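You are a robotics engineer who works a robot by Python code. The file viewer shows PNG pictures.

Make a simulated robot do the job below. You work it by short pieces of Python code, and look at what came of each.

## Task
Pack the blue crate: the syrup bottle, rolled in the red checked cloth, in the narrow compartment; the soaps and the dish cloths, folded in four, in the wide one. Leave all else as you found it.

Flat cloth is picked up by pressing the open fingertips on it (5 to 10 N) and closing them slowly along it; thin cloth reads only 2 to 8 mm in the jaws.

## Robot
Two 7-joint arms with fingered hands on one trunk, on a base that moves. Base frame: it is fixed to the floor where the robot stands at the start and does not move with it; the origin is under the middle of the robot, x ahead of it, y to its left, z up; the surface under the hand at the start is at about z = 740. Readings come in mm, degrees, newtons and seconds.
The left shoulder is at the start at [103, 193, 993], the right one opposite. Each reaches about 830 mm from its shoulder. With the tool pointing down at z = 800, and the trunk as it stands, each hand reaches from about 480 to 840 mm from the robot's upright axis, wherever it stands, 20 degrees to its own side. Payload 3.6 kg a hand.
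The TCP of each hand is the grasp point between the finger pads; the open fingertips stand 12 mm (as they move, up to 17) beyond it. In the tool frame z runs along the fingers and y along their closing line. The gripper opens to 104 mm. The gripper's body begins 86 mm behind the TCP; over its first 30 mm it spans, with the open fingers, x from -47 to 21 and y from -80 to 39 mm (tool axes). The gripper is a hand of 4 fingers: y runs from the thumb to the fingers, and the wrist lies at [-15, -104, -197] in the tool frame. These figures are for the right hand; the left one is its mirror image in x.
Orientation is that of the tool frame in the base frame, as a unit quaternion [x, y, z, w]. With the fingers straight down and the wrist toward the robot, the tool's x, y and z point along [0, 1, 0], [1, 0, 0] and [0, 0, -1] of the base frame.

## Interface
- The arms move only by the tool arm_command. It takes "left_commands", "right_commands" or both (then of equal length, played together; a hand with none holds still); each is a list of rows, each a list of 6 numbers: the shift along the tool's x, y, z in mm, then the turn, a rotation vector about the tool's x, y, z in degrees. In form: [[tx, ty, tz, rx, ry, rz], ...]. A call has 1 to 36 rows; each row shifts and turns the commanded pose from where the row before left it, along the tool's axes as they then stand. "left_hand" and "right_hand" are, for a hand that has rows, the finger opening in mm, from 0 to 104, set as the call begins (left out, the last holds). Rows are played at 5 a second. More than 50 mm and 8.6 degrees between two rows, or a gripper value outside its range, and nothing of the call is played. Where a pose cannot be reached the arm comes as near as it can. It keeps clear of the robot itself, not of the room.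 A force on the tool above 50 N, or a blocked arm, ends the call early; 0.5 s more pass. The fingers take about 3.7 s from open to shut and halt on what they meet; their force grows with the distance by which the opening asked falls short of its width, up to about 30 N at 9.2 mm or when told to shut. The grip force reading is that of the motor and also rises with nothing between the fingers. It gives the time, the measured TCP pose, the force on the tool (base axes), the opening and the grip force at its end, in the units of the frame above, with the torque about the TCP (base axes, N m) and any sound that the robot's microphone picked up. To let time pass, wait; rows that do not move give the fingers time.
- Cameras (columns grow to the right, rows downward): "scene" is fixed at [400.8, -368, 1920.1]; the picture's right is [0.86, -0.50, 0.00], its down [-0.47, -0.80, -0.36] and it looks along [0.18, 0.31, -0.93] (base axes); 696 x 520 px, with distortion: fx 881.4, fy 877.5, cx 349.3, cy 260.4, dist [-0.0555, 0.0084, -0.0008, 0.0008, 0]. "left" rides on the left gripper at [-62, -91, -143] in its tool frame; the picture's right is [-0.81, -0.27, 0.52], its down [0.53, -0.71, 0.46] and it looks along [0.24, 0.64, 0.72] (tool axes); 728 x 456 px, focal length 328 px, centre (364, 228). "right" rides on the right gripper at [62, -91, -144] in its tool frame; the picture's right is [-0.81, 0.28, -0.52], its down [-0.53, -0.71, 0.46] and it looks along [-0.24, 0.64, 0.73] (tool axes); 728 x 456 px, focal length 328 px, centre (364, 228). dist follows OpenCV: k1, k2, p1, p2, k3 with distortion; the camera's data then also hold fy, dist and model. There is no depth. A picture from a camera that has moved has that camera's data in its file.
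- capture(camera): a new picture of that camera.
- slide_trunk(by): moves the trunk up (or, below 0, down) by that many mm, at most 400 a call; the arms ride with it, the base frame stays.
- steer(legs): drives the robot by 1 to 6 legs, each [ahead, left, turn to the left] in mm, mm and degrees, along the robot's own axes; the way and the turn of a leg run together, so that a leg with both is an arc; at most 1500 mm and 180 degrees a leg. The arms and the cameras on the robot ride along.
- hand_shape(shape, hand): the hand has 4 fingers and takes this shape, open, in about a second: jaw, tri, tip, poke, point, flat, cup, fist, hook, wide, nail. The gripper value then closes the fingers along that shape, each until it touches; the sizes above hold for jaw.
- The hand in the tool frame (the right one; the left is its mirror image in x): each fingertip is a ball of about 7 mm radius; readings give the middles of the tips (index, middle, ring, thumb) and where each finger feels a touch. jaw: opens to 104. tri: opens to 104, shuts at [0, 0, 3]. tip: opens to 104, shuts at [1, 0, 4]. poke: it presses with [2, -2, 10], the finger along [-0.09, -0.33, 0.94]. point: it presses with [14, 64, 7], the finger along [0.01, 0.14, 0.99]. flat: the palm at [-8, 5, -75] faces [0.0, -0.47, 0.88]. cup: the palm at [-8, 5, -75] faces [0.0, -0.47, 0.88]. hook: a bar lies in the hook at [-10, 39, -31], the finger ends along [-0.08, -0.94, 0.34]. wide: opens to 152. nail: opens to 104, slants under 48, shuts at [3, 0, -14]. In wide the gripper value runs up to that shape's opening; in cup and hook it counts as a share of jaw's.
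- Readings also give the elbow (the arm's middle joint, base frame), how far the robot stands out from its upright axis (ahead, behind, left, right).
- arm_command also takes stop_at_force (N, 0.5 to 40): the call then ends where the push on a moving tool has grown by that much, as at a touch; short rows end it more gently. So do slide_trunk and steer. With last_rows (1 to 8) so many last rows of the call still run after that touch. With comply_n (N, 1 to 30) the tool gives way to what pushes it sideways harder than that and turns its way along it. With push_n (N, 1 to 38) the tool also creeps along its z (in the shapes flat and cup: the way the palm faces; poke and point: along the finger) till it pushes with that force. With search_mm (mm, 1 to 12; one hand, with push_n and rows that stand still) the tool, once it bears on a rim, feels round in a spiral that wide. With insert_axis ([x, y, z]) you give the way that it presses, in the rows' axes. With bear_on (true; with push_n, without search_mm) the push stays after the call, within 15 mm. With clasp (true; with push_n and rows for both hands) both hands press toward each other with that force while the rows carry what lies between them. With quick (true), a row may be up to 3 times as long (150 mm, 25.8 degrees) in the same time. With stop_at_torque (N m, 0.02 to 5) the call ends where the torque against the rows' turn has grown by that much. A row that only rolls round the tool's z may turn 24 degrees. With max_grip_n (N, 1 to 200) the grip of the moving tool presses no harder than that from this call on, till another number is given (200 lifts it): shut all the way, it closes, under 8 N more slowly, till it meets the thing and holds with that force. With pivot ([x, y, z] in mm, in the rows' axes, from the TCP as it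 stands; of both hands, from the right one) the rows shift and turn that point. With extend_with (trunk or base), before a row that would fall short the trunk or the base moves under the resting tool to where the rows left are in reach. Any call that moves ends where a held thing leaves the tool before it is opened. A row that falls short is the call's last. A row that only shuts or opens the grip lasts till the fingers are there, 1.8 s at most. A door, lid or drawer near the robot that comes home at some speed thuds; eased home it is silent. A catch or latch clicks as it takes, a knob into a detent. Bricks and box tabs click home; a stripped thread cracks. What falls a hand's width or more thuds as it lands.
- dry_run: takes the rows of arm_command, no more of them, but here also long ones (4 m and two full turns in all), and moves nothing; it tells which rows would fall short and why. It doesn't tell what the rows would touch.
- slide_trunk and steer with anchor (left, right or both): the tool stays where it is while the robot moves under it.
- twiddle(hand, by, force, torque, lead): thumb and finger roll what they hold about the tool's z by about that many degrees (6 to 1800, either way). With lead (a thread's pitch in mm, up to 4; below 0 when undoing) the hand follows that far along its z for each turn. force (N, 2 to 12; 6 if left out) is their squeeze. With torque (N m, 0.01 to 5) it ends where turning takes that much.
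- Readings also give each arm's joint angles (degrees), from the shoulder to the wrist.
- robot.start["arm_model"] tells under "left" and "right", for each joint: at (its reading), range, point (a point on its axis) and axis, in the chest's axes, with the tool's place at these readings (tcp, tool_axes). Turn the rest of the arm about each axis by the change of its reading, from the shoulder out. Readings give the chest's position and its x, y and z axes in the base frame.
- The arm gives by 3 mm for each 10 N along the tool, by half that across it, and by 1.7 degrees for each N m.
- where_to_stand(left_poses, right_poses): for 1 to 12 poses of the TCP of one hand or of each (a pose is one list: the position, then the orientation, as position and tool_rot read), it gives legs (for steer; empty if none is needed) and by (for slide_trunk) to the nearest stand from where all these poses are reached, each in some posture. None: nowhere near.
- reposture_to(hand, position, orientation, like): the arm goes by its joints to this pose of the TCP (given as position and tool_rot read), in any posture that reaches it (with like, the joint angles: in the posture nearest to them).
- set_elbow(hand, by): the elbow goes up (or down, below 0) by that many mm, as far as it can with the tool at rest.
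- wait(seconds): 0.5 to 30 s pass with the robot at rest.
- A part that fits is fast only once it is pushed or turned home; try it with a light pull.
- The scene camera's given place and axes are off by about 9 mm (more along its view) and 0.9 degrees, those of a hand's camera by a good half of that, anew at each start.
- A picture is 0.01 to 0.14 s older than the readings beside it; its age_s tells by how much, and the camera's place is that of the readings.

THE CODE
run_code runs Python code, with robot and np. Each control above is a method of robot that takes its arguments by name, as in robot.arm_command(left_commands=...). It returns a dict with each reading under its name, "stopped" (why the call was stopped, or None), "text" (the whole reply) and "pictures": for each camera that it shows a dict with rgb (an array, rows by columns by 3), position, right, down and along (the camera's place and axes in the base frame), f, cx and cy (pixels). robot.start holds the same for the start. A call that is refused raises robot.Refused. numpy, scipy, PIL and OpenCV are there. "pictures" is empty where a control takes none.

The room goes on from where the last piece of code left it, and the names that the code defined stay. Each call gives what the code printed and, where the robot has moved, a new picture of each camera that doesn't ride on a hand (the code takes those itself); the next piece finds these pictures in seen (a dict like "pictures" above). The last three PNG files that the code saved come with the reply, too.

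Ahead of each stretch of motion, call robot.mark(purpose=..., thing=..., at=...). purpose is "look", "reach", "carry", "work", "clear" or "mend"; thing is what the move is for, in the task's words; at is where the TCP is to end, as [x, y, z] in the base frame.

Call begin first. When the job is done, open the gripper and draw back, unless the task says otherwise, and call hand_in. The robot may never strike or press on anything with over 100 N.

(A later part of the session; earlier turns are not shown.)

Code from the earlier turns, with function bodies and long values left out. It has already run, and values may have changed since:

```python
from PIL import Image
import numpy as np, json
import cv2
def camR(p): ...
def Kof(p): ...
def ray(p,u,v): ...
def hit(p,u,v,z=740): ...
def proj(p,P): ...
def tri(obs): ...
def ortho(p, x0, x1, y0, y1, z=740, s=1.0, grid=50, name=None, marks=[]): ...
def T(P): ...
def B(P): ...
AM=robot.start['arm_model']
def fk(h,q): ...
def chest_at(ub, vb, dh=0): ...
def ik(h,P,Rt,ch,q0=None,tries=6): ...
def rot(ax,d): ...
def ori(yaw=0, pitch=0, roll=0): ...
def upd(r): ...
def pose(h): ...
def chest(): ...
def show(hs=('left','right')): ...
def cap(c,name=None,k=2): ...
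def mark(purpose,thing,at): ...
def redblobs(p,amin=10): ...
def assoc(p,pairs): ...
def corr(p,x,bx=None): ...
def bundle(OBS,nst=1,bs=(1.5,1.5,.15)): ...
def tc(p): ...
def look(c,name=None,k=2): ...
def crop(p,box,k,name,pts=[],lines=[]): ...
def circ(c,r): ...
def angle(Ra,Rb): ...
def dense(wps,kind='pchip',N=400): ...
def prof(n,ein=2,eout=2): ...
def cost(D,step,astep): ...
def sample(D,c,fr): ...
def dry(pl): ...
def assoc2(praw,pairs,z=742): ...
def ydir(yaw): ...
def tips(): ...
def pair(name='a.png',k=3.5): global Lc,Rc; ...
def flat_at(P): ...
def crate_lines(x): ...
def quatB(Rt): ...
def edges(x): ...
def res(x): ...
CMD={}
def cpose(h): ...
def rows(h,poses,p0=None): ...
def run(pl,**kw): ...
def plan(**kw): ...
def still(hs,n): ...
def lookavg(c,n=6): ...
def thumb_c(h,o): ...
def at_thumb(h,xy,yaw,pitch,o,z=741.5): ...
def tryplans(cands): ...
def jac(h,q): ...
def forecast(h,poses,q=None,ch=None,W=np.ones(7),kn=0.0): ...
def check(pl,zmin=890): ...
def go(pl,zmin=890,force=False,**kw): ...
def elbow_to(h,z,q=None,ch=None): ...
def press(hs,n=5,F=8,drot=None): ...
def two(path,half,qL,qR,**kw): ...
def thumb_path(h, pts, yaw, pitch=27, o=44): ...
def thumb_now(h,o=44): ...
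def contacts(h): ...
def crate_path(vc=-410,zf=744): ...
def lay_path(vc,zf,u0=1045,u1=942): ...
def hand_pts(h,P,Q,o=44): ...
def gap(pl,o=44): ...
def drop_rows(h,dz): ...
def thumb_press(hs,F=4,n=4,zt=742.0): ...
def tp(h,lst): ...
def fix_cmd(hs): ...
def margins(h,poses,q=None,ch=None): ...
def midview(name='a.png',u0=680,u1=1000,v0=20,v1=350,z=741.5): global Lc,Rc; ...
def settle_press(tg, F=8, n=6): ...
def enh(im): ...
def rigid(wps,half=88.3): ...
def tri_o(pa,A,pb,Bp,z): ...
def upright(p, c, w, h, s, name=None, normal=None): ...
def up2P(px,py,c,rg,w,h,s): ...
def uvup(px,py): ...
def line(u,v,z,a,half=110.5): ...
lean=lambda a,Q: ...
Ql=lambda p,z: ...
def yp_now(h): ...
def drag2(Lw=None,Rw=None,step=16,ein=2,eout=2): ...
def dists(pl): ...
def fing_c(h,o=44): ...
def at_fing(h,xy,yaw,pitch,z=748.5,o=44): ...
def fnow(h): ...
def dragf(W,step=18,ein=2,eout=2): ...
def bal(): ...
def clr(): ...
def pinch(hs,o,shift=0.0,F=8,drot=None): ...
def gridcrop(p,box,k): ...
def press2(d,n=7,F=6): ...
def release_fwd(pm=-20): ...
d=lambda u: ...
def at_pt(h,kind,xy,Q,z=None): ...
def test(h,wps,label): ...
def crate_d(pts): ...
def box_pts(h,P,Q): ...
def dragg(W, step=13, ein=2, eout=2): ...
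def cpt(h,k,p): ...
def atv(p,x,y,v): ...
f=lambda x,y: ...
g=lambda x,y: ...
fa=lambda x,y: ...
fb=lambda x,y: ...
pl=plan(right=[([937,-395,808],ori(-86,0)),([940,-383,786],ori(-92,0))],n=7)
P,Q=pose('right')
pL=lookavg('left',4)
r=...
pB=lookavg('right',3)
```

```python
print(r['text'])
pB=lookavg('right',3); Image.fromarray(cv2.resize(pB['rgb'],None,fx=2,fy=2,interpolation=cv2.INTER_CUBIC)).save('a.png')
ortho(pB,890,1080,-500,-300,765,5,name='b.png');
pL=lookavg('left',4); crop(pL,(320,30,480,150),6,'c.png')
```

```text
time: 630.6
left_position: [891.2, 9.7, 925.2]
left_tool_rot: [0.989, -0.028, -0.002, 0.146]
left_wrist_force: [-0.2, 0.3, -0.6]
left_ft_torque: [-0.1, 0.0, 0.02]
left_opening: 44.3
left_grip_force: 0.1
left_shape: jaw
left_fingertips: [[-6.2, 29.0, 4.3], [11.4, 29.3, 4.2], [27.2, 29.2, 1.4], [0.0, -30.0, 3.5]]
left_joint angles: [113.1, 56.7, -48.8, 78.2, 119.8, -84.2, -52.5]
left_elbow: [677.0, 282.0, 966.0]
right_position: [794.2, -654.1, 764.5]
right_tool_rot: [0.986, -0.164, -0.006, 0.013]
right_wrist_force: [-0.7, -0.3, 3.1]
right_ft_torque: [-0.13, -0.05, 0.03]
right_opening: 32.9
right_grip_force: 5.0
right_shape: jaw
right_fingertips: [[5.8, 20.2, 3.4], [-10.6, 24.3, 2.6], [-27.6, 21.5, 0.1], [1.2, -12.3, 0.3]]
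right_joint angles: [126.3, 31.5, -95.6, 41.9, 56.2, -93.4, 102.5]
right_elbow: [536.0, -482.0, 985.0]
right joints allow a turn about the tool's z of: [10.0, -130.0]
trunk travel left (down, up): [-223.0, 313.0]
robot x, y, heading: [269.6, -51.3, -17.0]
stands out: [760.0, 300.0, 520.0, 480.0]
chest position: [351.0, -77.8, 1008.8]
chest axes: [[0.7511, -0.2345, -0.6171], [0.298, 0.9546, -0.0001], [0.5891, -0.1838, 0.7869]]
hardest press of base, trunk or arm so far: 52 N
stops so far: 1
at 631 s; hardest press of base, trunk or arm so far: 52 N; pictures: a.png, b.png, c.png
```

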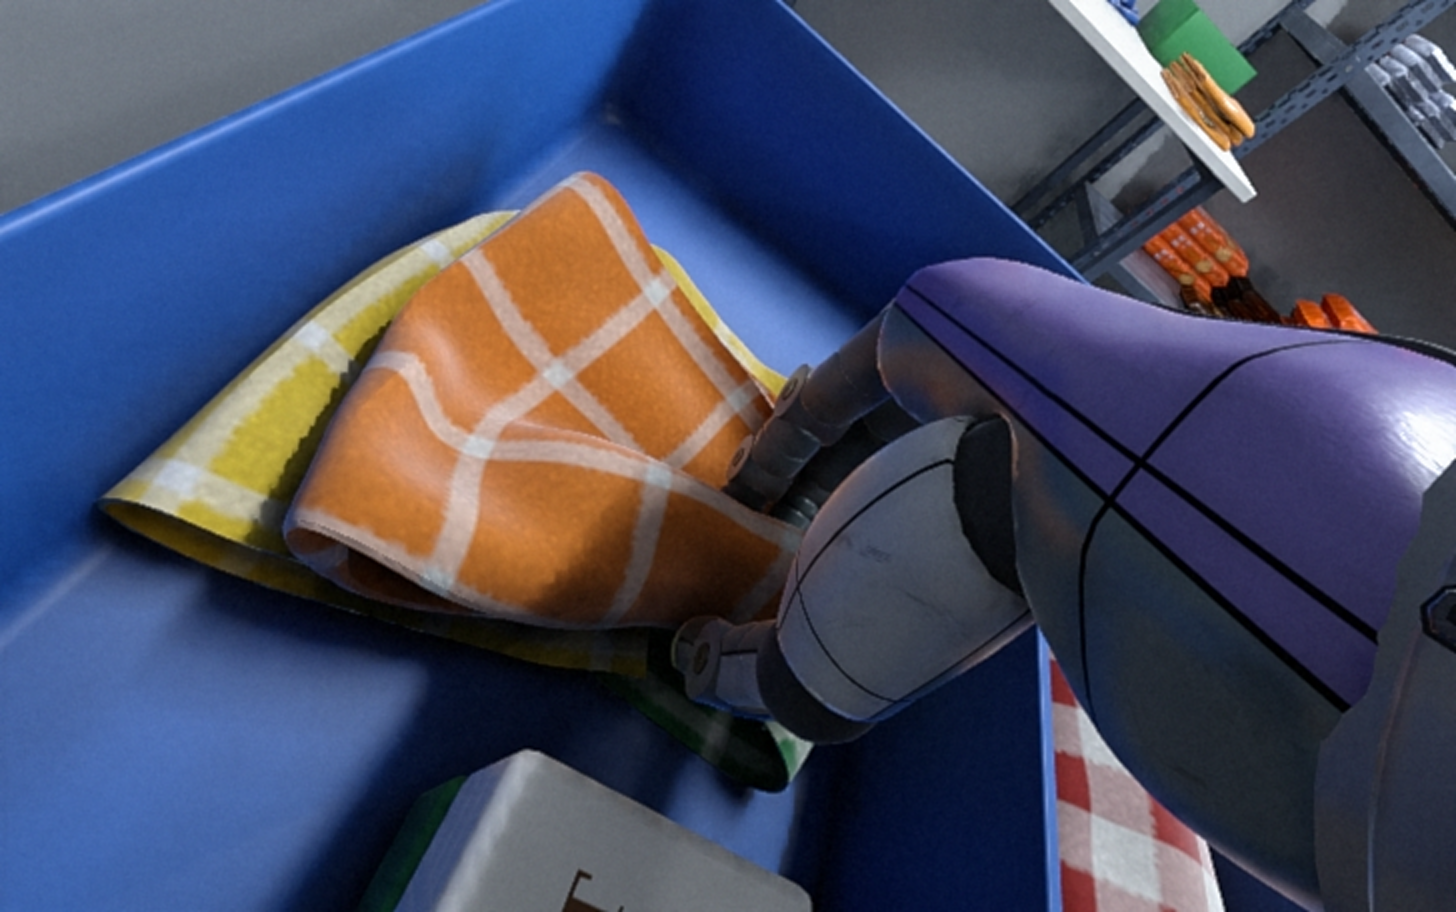

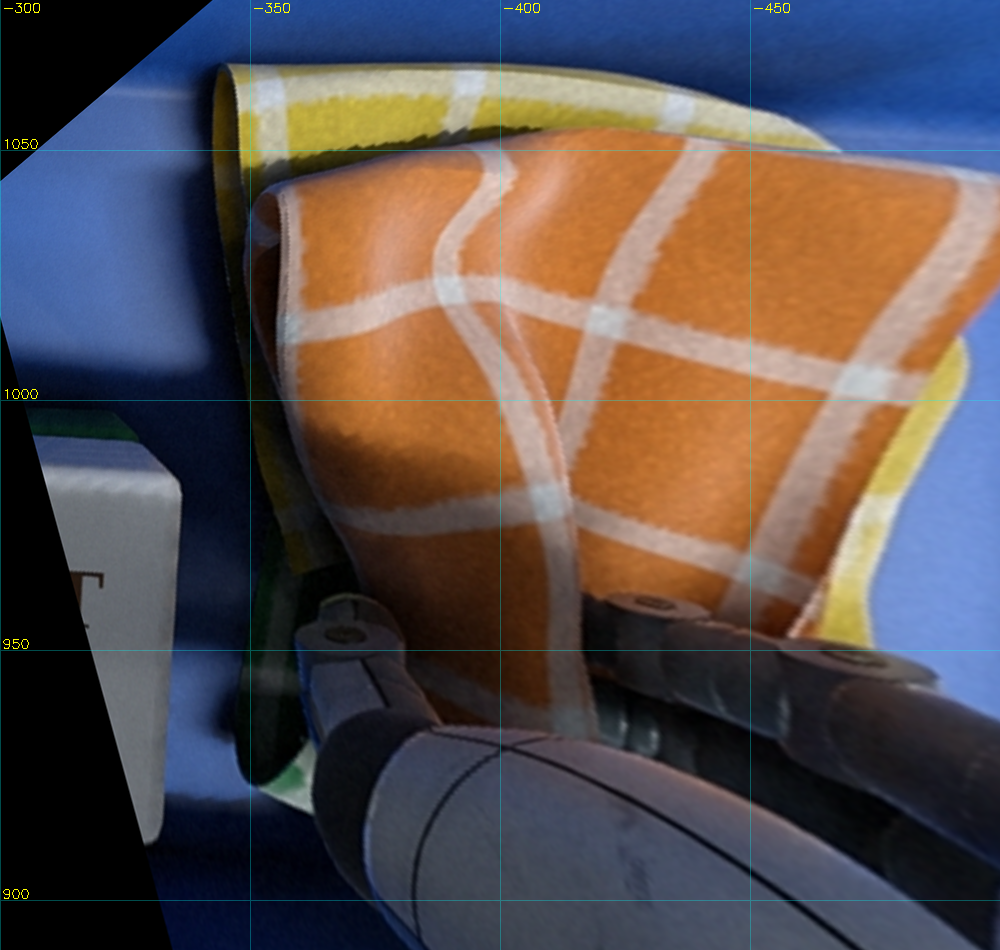

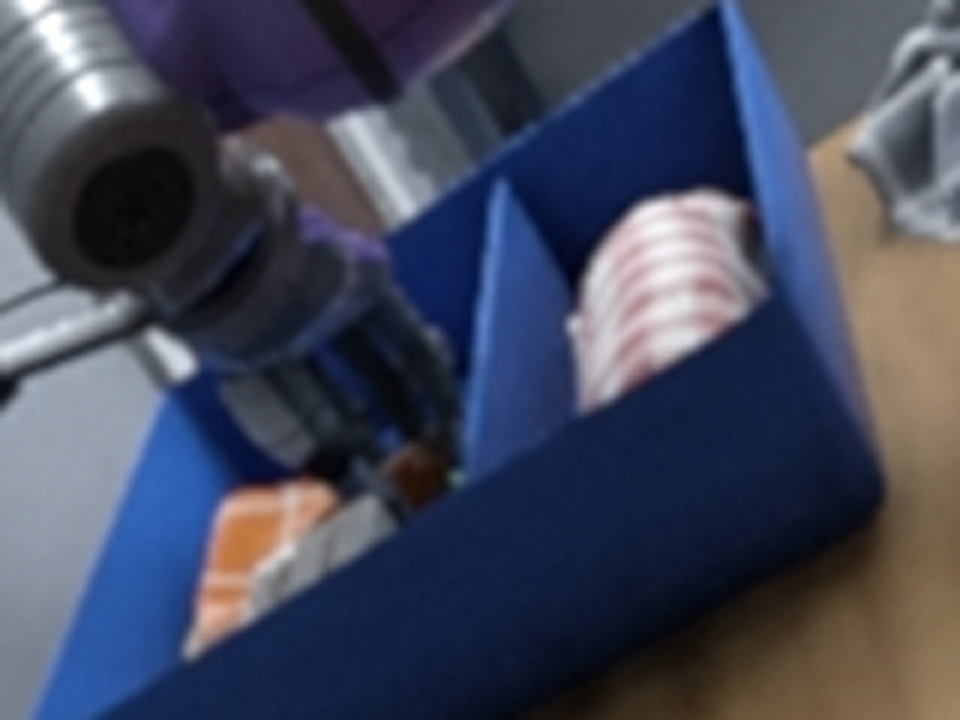

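```python
r=upd(robot.wait(seconds=0.5)); show(['right']); tips(); bal()
pB=lookavg('right',3); crop(pB,(250,180,450,410),4,'a.png')
```

```text
t 631.7 stopped None base [269.6, -51.3, -17.0] chest [ 358.4   28.2 1008.7]
  right [ 950.7 -393.4  764.6] z [  -1.   -3. -100.] y [  -3. -100.    3.] F [-0.8 -0.7  2.6] open 30.4 grip 0.8 q [126.3  31.5 -95.6  41.9  56.2 -93.4 102.5] elb [ 653.5 -304.2  985. ]
[[-6.2, 29.0, 4.3], [11.4, 29.3, 4.2], [27.2, 29.2, 1.4], [0.0, -30.0, 3.5]] [[5.8, 20.0, 4.7], [-11.2, 24.0, 4.0], [-28.2, 17.6, 0.4], [0.4, -20.1, 2.5]]
left centre of push along y: -196.4 Fz 0.5 None 44.3
right centre of push along y: 35.5 Fz -2.6 None 30.4
at 632 s; hardest press of base, trunk or arm so far: 52 N; pictures: scene, a.png
```

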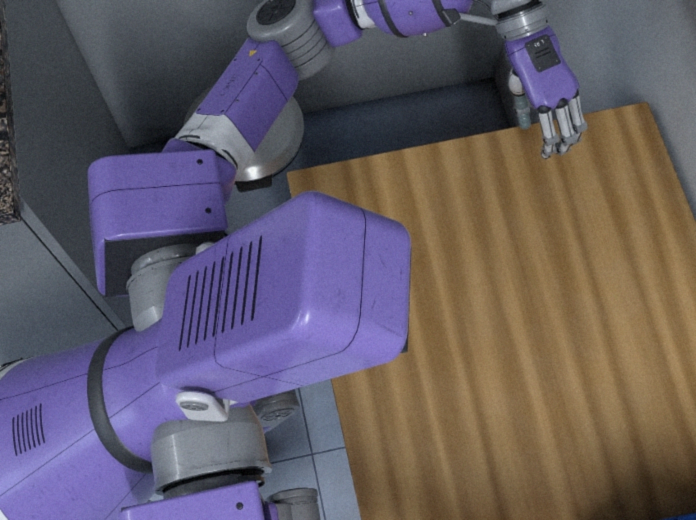

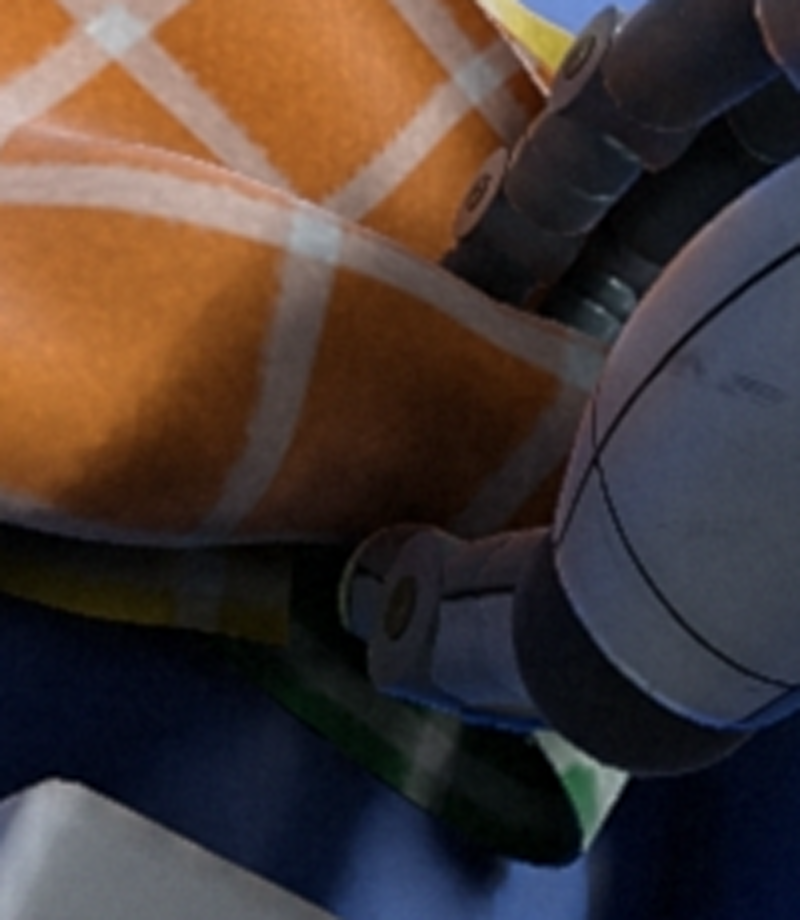

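```python
fix_cmd(['right'])
mark('mend','orange dish cloth',[945,-392,822])
pl=plan(right=[([951,-392,780],ori(-92,1)),([945,-392,822],ori(-88,0))],n=6)
go(pl,zmin=860); tips()
pB=lookavg('right',4); Image.fromarray(cv2.resize(pB['rgb'],None,fx=2,fy=2,interpolation=cv2.INTER_CUBIC)).save('a.png')
ortho(pB,890,1080,-500,-300,765,5,name='b.png');
```

```text
>> right joints allow a turn about the tool's z of: [20.0, -130.0] | hardest press of base, trunk or arm so far: 52 N | stops so far: 1
t 633.4 stopped None base [269.6, -51.3, -17.0] chest [ 358.6   28.2 1008.7]
  right [ 944.6 -391.   821.7] z [   1.    0. -100.] y [   3. -100.   -0.] F [-0.7  0.4 -0.1] open 56.4 grip 0.1 q [131.7  36.9 -92.8  51.5  56.4 -98.1  99.4] elb [ 638.6 -330.7 1012. ]
   forecast right [132.3  36.5 -94.4  50.6  57.3 -97.6  99. ] [ 639.7 -328.1 1013.9]
[[-6.2, 29.0, 4.3], [11.4, 29.3, 4.2], [27.2, 29.2, 1.4], [0.0, -30.0, 3.5]] [[6.2, 34.9, 3.5], [-11.5, 35.0, 4.6], [-28.7, 37.0, -0.2], [0.0, -38.1, 2.0]]
at 633 s; hardest press of base, trunk or arm so far: 52 N; pictures: scene, a.png, b.png
```

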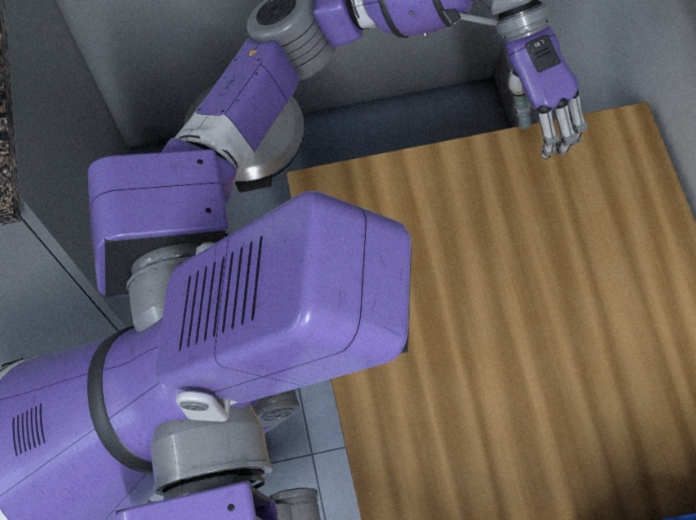

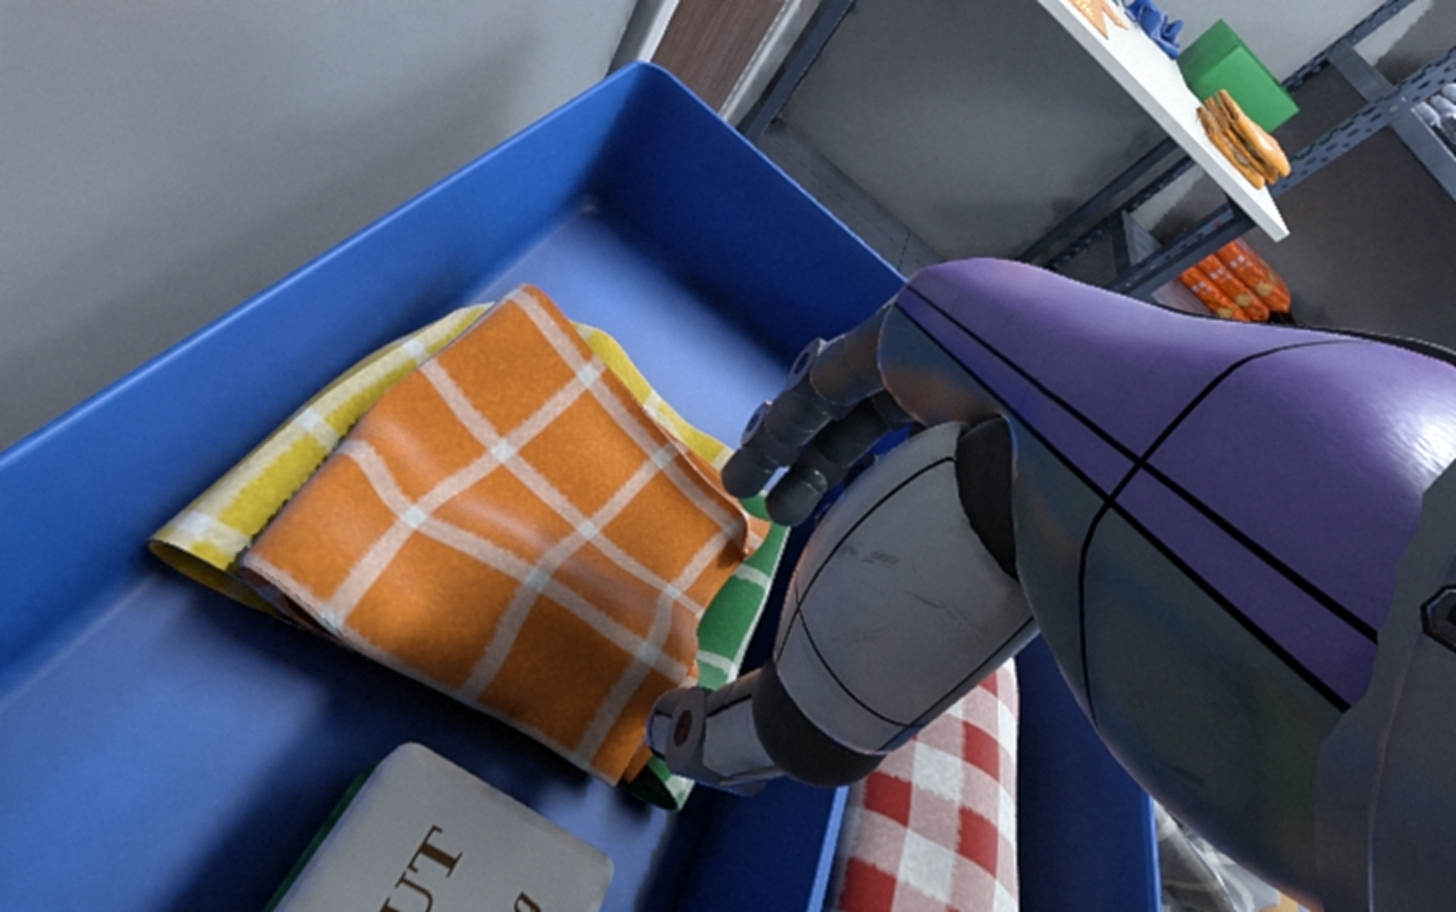

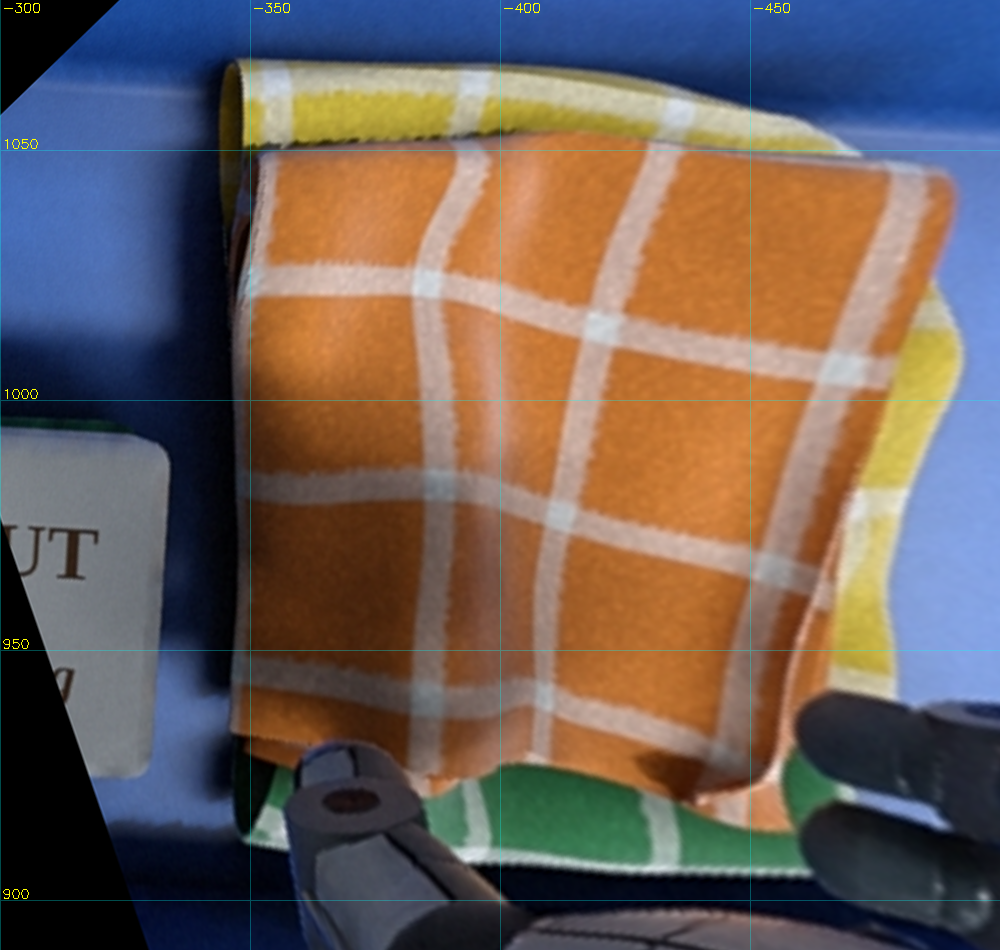

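```python
for d in (100,150,200,250):
    for h,wp in (('right',[([880,-340,900],ori(-45,0)),([790,-260,910],ori(20,0)),([715,-430+d,880],ori(80,0)),([700,-420+d,752],ori(85,0))]),
                 ('left',[([760,100,925],ori(-80,10)),([620,-370+d,880],ori(-85,0)),([600,-420+d,752],ori(-85,0))])):
        pl=plan(**{h:wp},step=40)
        F=forecast(h,pl[h]); lo,hi=np.array(AM[h]['range']).T; Qs=np.array([f[0] for f in F])
        print(d,h,len(pl[h]),'end',np.round(F[-1][0]),np.round(F[-1][1]),'marg',np.round(np.minimum(Qs-lo,hi-Qs).min(0)),'elbz',round(min(f[1][2] for f in F)),robot.dry_run(**{h+'_commands':rows(h,pl[h])[:36]})['text'][:70].replace('\n',' '))
```

```text
100 right 28 end [122.  86. -92. 101. 124. -71. -78.] [ 423. -474.  990.] marg [29. 61. 54. 29. 38. 16. 74.] elbz 990 every row is in reach right fingertips at the last pose, as now bent (
100 left 21 end [120. -23. -92.  81.  68. -55.  24.] [648.  72. 955.] marg [ 39.   0.  55.  28.  44.  32. 122.] elbz 955 left hand would fall short: row 16, 17 (row 16: the arm would meet the
150 right 28 end [122.  83. -92. 109. 121. -66. -69.] [ 436. -471.  988.] marg [29. 62. 54. 29. 39. 16. 74.] elbz 988 every row is in reach right fingertips at the last pose, as now bent (
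150 left 20 end [119. -13. -92.  94.  65. -57.  28.] [668. 118. 948.] marg [ 40.  10.  55.  27.  44.  32. 122.] elbz 948 every row is in reach left fingertips at the last pose, as now bent (b
200 right 28 end [121.  80. -91. 115. 117. -61. -60.] [ 456. -467.  985.] marg [29. 62. 54. 29. 41. 16. 74.] elbz 985 every row is in reach right fingertips at the last pose, as now bent (
200 left 19 end [118.  -5. -91. 106.  63. -60.  30.] [679. 165. 940.] marg [ 41.  18.  56.  26.  45.  32. 122.] elbz 940 every row is in reach left fingertips at the last pose, as now bent (b
250 right 28 end [120.  74. -90. 119. 112. -57. -49.] [ 483. -458.  981.] marg [29. 62. 54. 24. 44. 16. 74.] elbz 981 every row is in reach right fingertips at the last pose, as now bent (
250 left 18 end [116.   4. -89. 116.  61. -62.  30.] [682. 214. 930.] marg [ 42.  27.  58.  23.  45.  32. 122.] elbz 930 every row is in reach left fingertips at the last pose, as now bent (b
at 633 s; hardest press of base, trunk or arm so far: 52 N; pictures: scene
```

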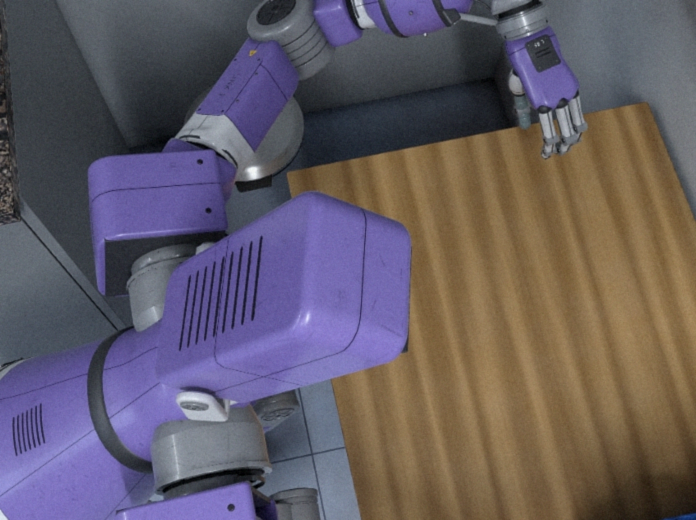

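```python
mark('reach','grey dish cloth',[730,-250,900])
pl=plan(right=[([915,-375,880],ori(-62,0)),([825,-300,910],ori(10,0)),([735,-250,900],ori(78,0))],
        left=[([770,130,925],ori(-79,11)),([660,-50,915],ori(-83,4)),([600,-140,900],ori(-86,0))],step=34)
print(len(pl['right']),gap(pl),check(pl,860))
go(pl,zmin=860,lh=24,rh=24)
pL=lookavg('left',4); Image.fromarray(cv2.resize(pL['rgb'],None,fx=2,fy=2,interpolation=cv2.INTER_CUBIC)).save('a.png')
pR=lookavg('right',4); Image.fromarray(cv2.resize(pR['rgb'],None,fx=2,fy=2,interpolation=cv2.INTER_CUBIC)).save('b.png')
```

```text
25 [523, 510, 492, 465, 437, 411, 386, 363, 342, 322, 305, 288, 274, 261, 249, 239, 230, 209, 186, 164, 145, 130, 117, 111, 109] {'left': (array([131.1,   7.6, -72.6, 118. ,  84.7, -71. ,  27.3]), array([ 687.6,  232.8, 1021. ]), array([ 607.7,  -34.8, 1097.2])), 'right': (array([135.7,  76.3, -80.3, 104.1, 123.7, -81.1, -47.7]), array([ 471.7, -461.4, 1014.7]), array([ 728. , -355.3, 1097.3]))}
>> left joints allow a turn about the tool's z of: [110.0, -130.0] | right joints allow a turn about the tool's z of: [200.0, -130.0] | hardest press of base, trunk or arm so far: 52 N | stops so far: 1
t 638.8 stopped None base [269.6, -51.3, -17.0] chest [ 358.5   28.2 1009.3]
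  left [ 601.1 -141.1  902. ] z [   0.   -1. -100.] y [   7. -100.    1.] F [-0.   0.1  0.2] open 22.8 grip 0.1 q [130.6   7.6 -72.1 117.9  84.3 -71.1  27. ] elb [ 687.8  233.3 1019. ]
  right [ 734.9 -249.6  899.1] z [   1.    1. -100.] y [21. 98.  1.] F [-0.5  0.4  0. ] open 23.6 grip 0.0 q [135.8  76.7 -80.9 104.5 123.9 -80.3 -48.3] elb [ 469.6 -461.9 1015. ]
   forecast left [131.1   7.6 -72.6 118.   84.7 -71.   27.3] [ 687.6  232.8 1021. ]
   forecast right [135.7  76.3 -80.3 104.1 123.7 -81.1 -47.7] [ 471.7 -461.4 1014.7]
at 639 s; hardest press of base, trunk or arm so far: 52 N; pictures: scene, a.png, b.png
```

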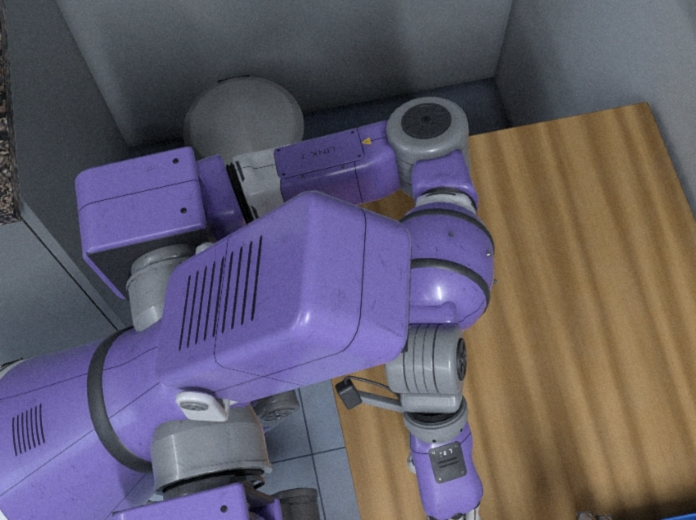

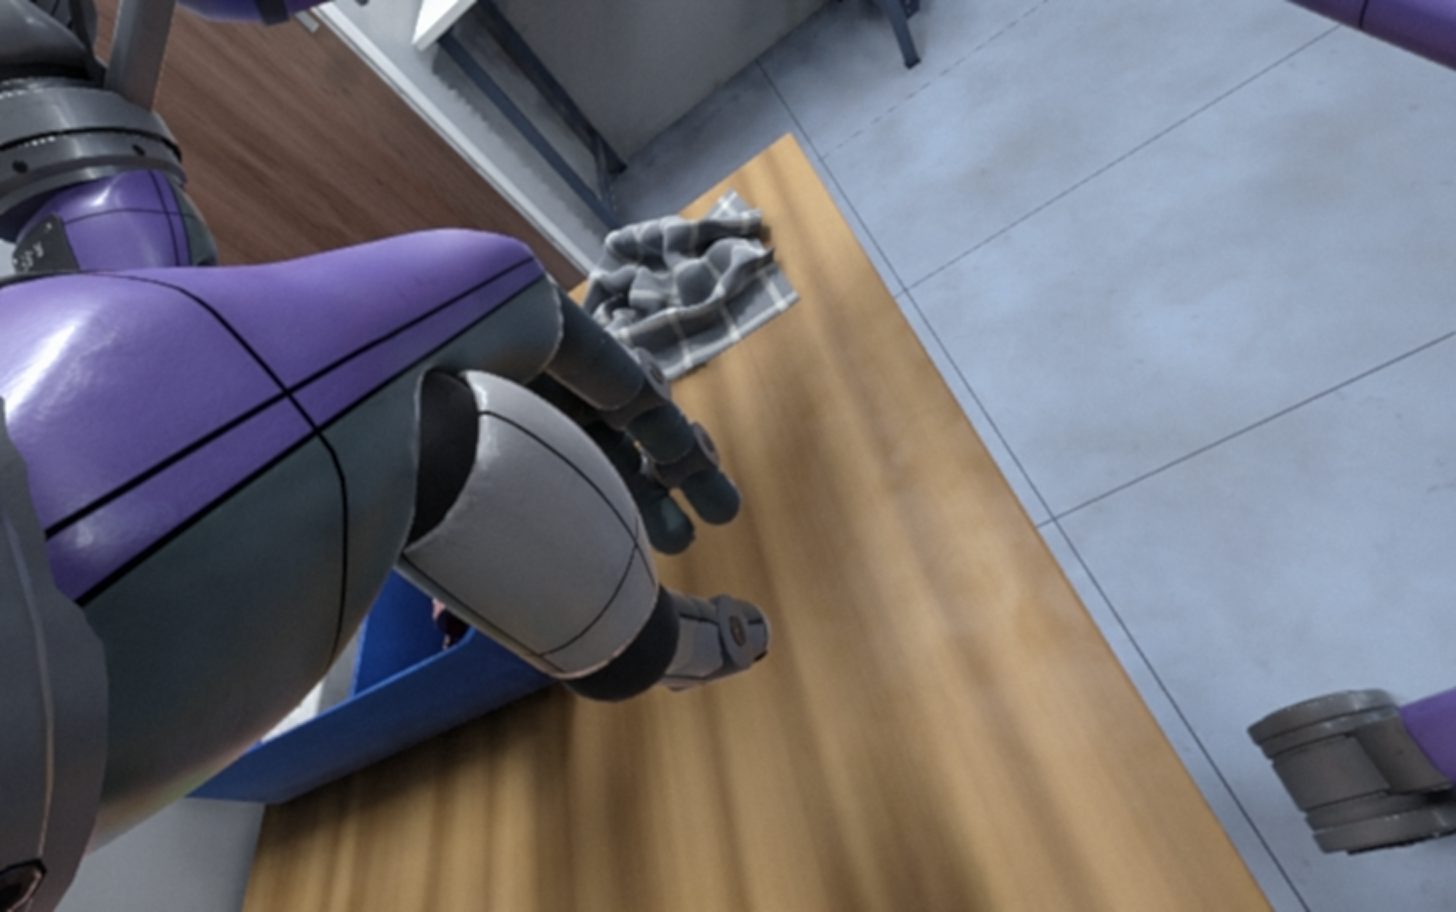

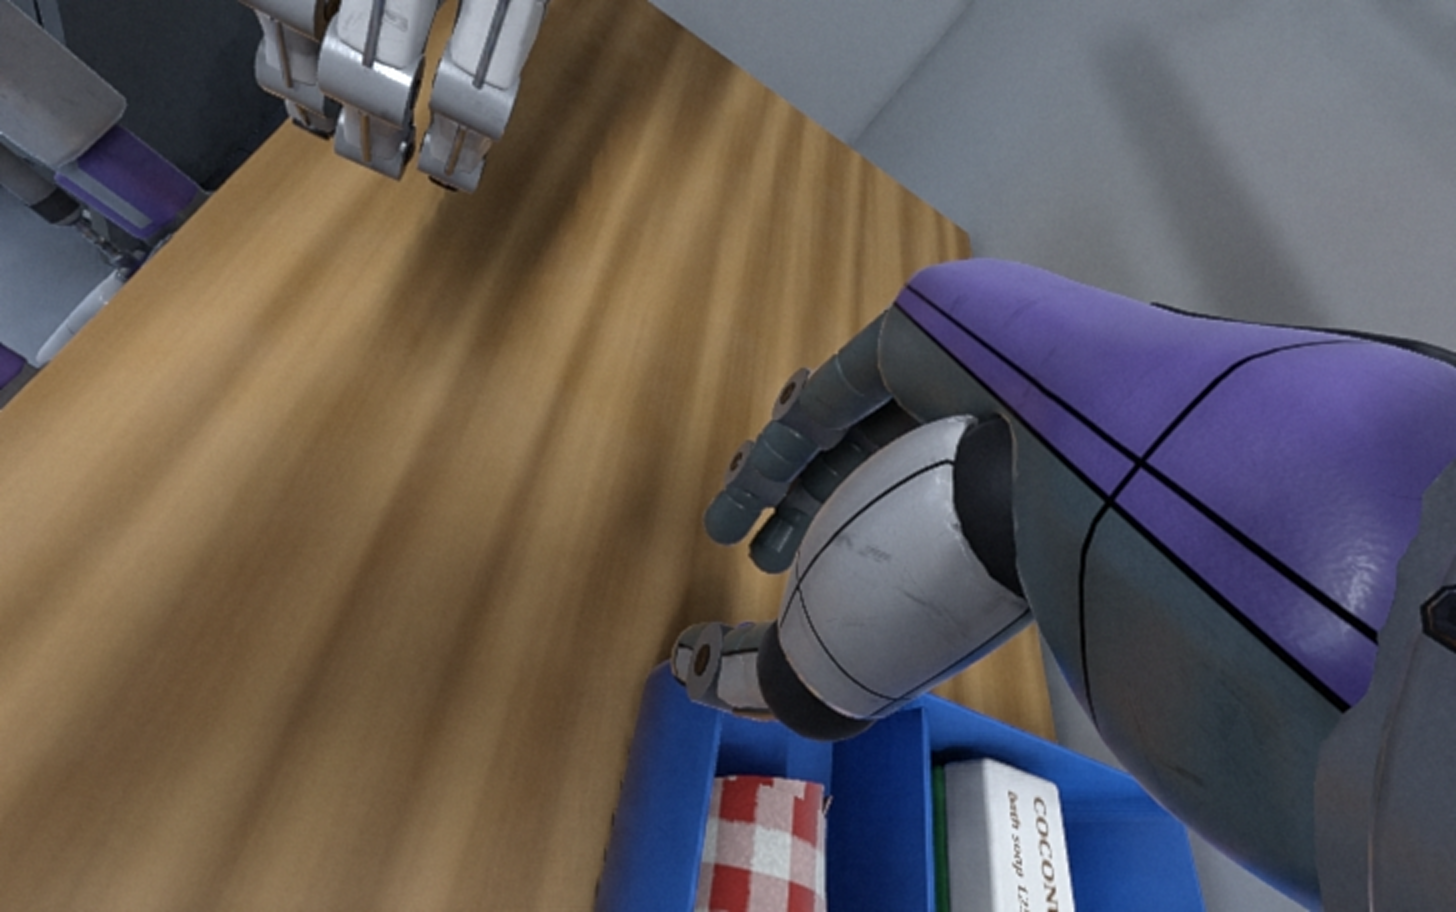

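```python
print('wheel',hit(pL,630,365,120),hit(pL,660,425,60))
mark('reach','grey dish cloth',[735,-440,899])
r=upd(robot.steer(legs=[[0,-190,0]])); CMD.clear(); show()
pL=lookavg('left',4); Image.fromarray(cv2.resize(pL['rgb'],None,fx=2,fy=2,interpolation=cv2.INTER_CUBIC)).save('a.png')
pR=lookavg('right',4); Image.fromarray(cv2.resize(pR['rgb'],None,fx=2,fy=2,interpolation=cv2.INTER_CUBIC)).save('b.png')
a=ortho(pL,530,790,-610,-350,748,2.7); b=ortho(pR,530,790,-610,-350,748,2.7); Image.fromarray(np.hstack([a,b])).save('c.png')
```

```text
wheel [ 410.9 -146.2  120. ] [423.6 -38.9  60. ]
t 640.9 stopped None base [209.4, -235.6, -17.4] chest [ 357.4 -164.3 1009.3]
  left [ 599.9 -333.3  901.8] z [   0.   -1. -100.] y [   7. -100.    1.] F [-0.1 -0.2 -0.1] open 22.8 grip 0.0 q [130.6   7.7 -72.1 117.9  84.4 -71.1  27. ] elb [ 686.9   41.5 1019. ]
  right [ 733.7 -442.2  898.7] z [   1.    1. -100.] y [21. 98.  1.] F [-0.8  0.1  0. ] open 23.6 grip 0.1 q [135.8  76.8 -80.9 104.5 123.9 -80.3 -48.2] elb [ 467.6 -653.9 1015. ]
at 641 s; hardest press of base, trunk or arm so far: 52 N; pictures: scene, a.png, b.png, c.png
```

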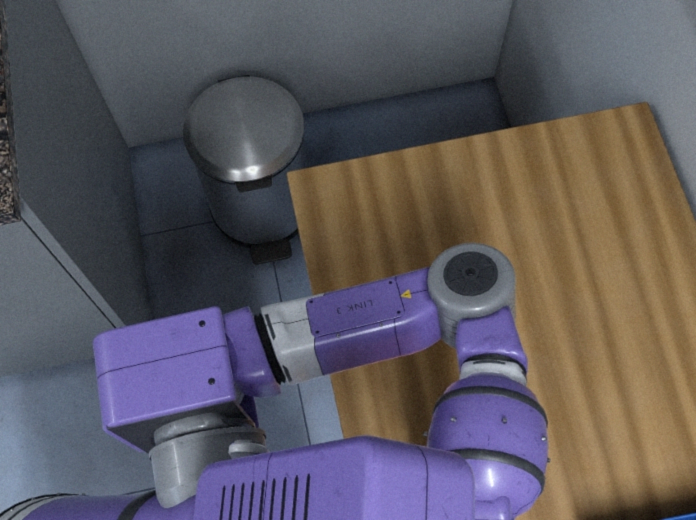

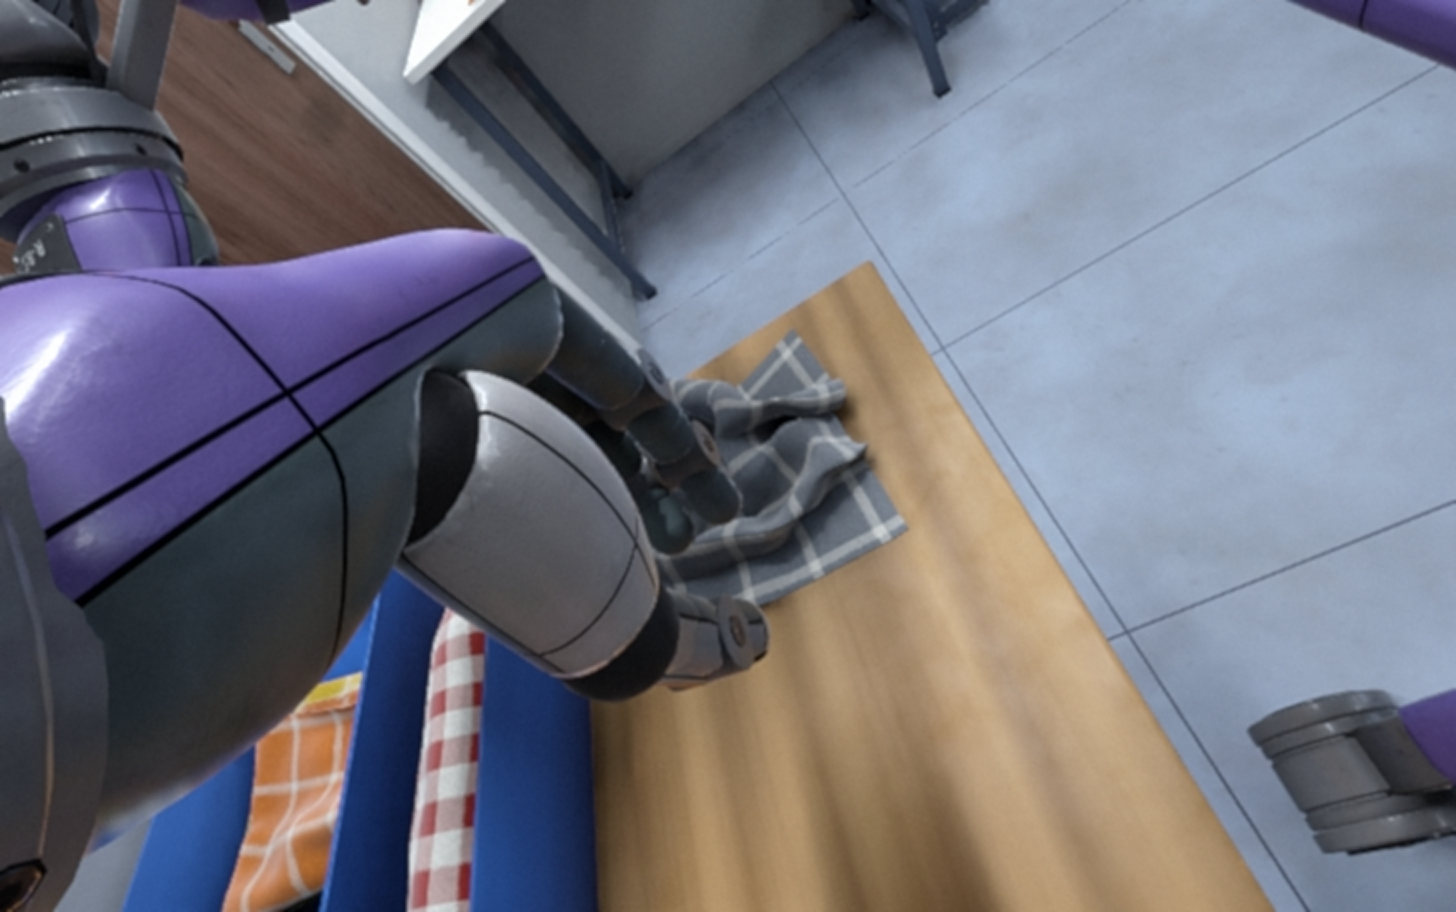

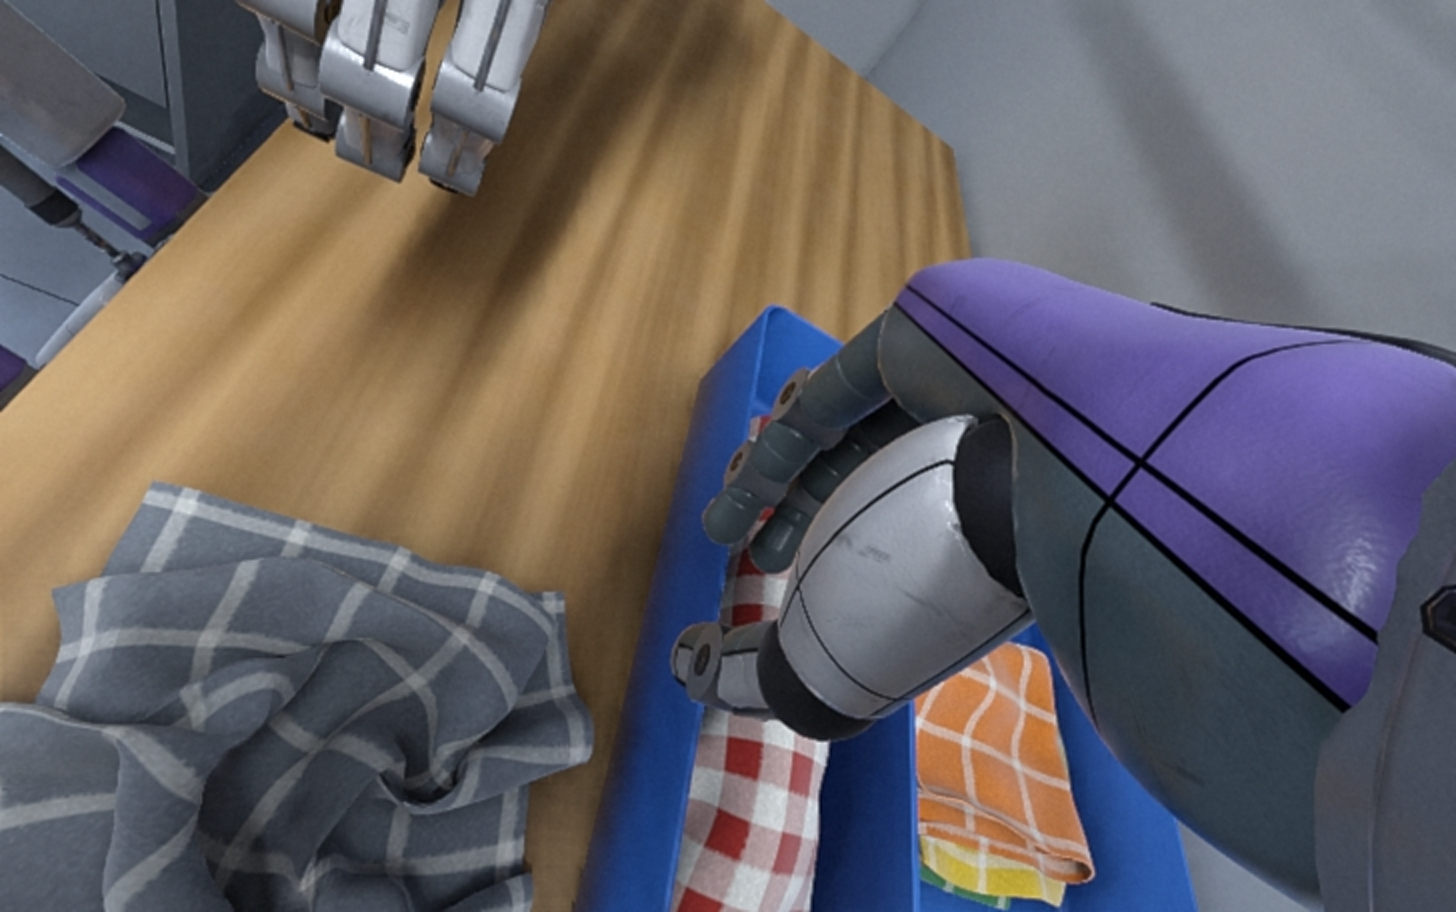

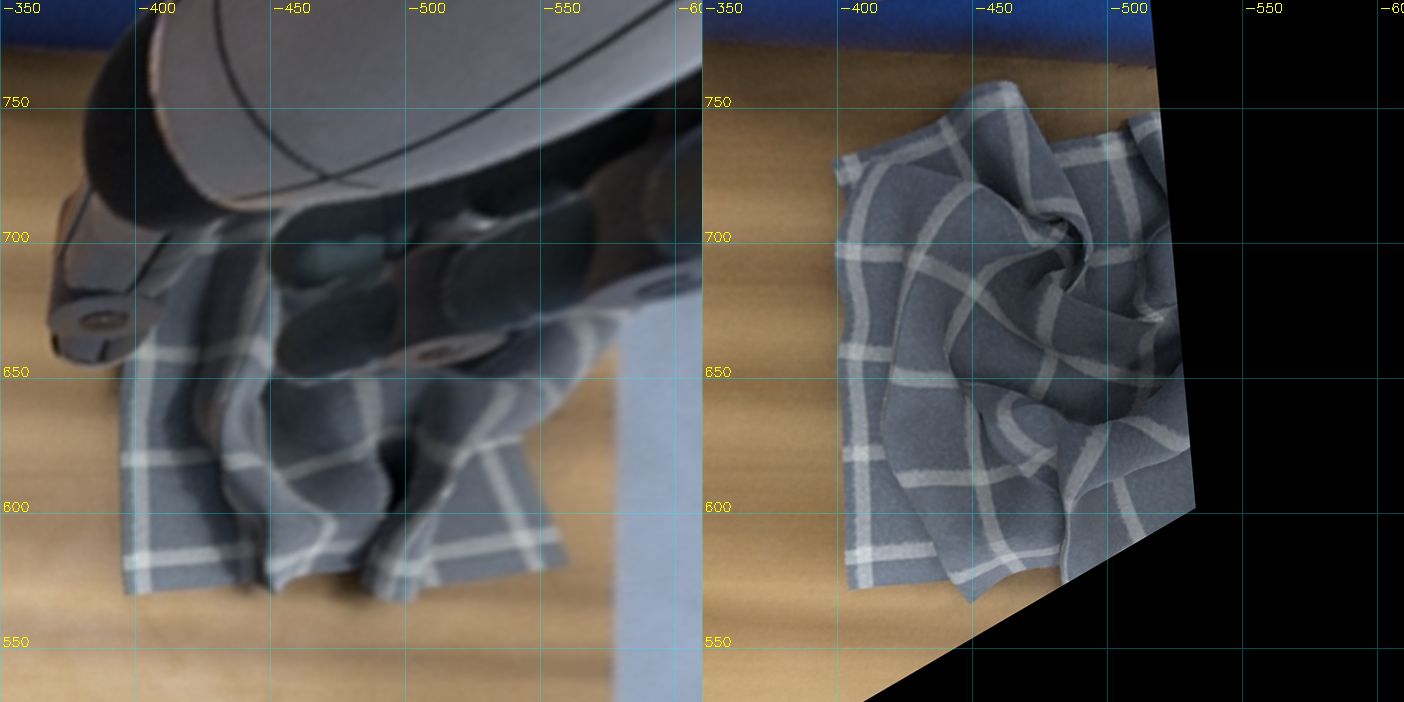

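```python
pR=lookavg('right',8)
im=crop(pR,(180,260,320,456),6,None); im=np.clip((im.astype(float)-40)*1.8,0,255).astype(np.uint8); Image.fromarray(im).save('a.png')
im=crop(pR,(0,230,320,456),4,None); im=np.clip((im.astype(float)-40)*1.8,0,255).astype(np.uint8); Image.fromarray(im).save('b.png')
pL=lookavg('left',8)
im=crop(pL,(310,150,470,320),6,None); im=np.clip((im.astype(float)-40)*1.6,0,255).astype(np.uint8); Image.fromarray(im).save('c.png')
```

```text
at 641 s; hardest press of base, trunk or arm so far: 52 N; pictures: a.png, b.png, c.png
```

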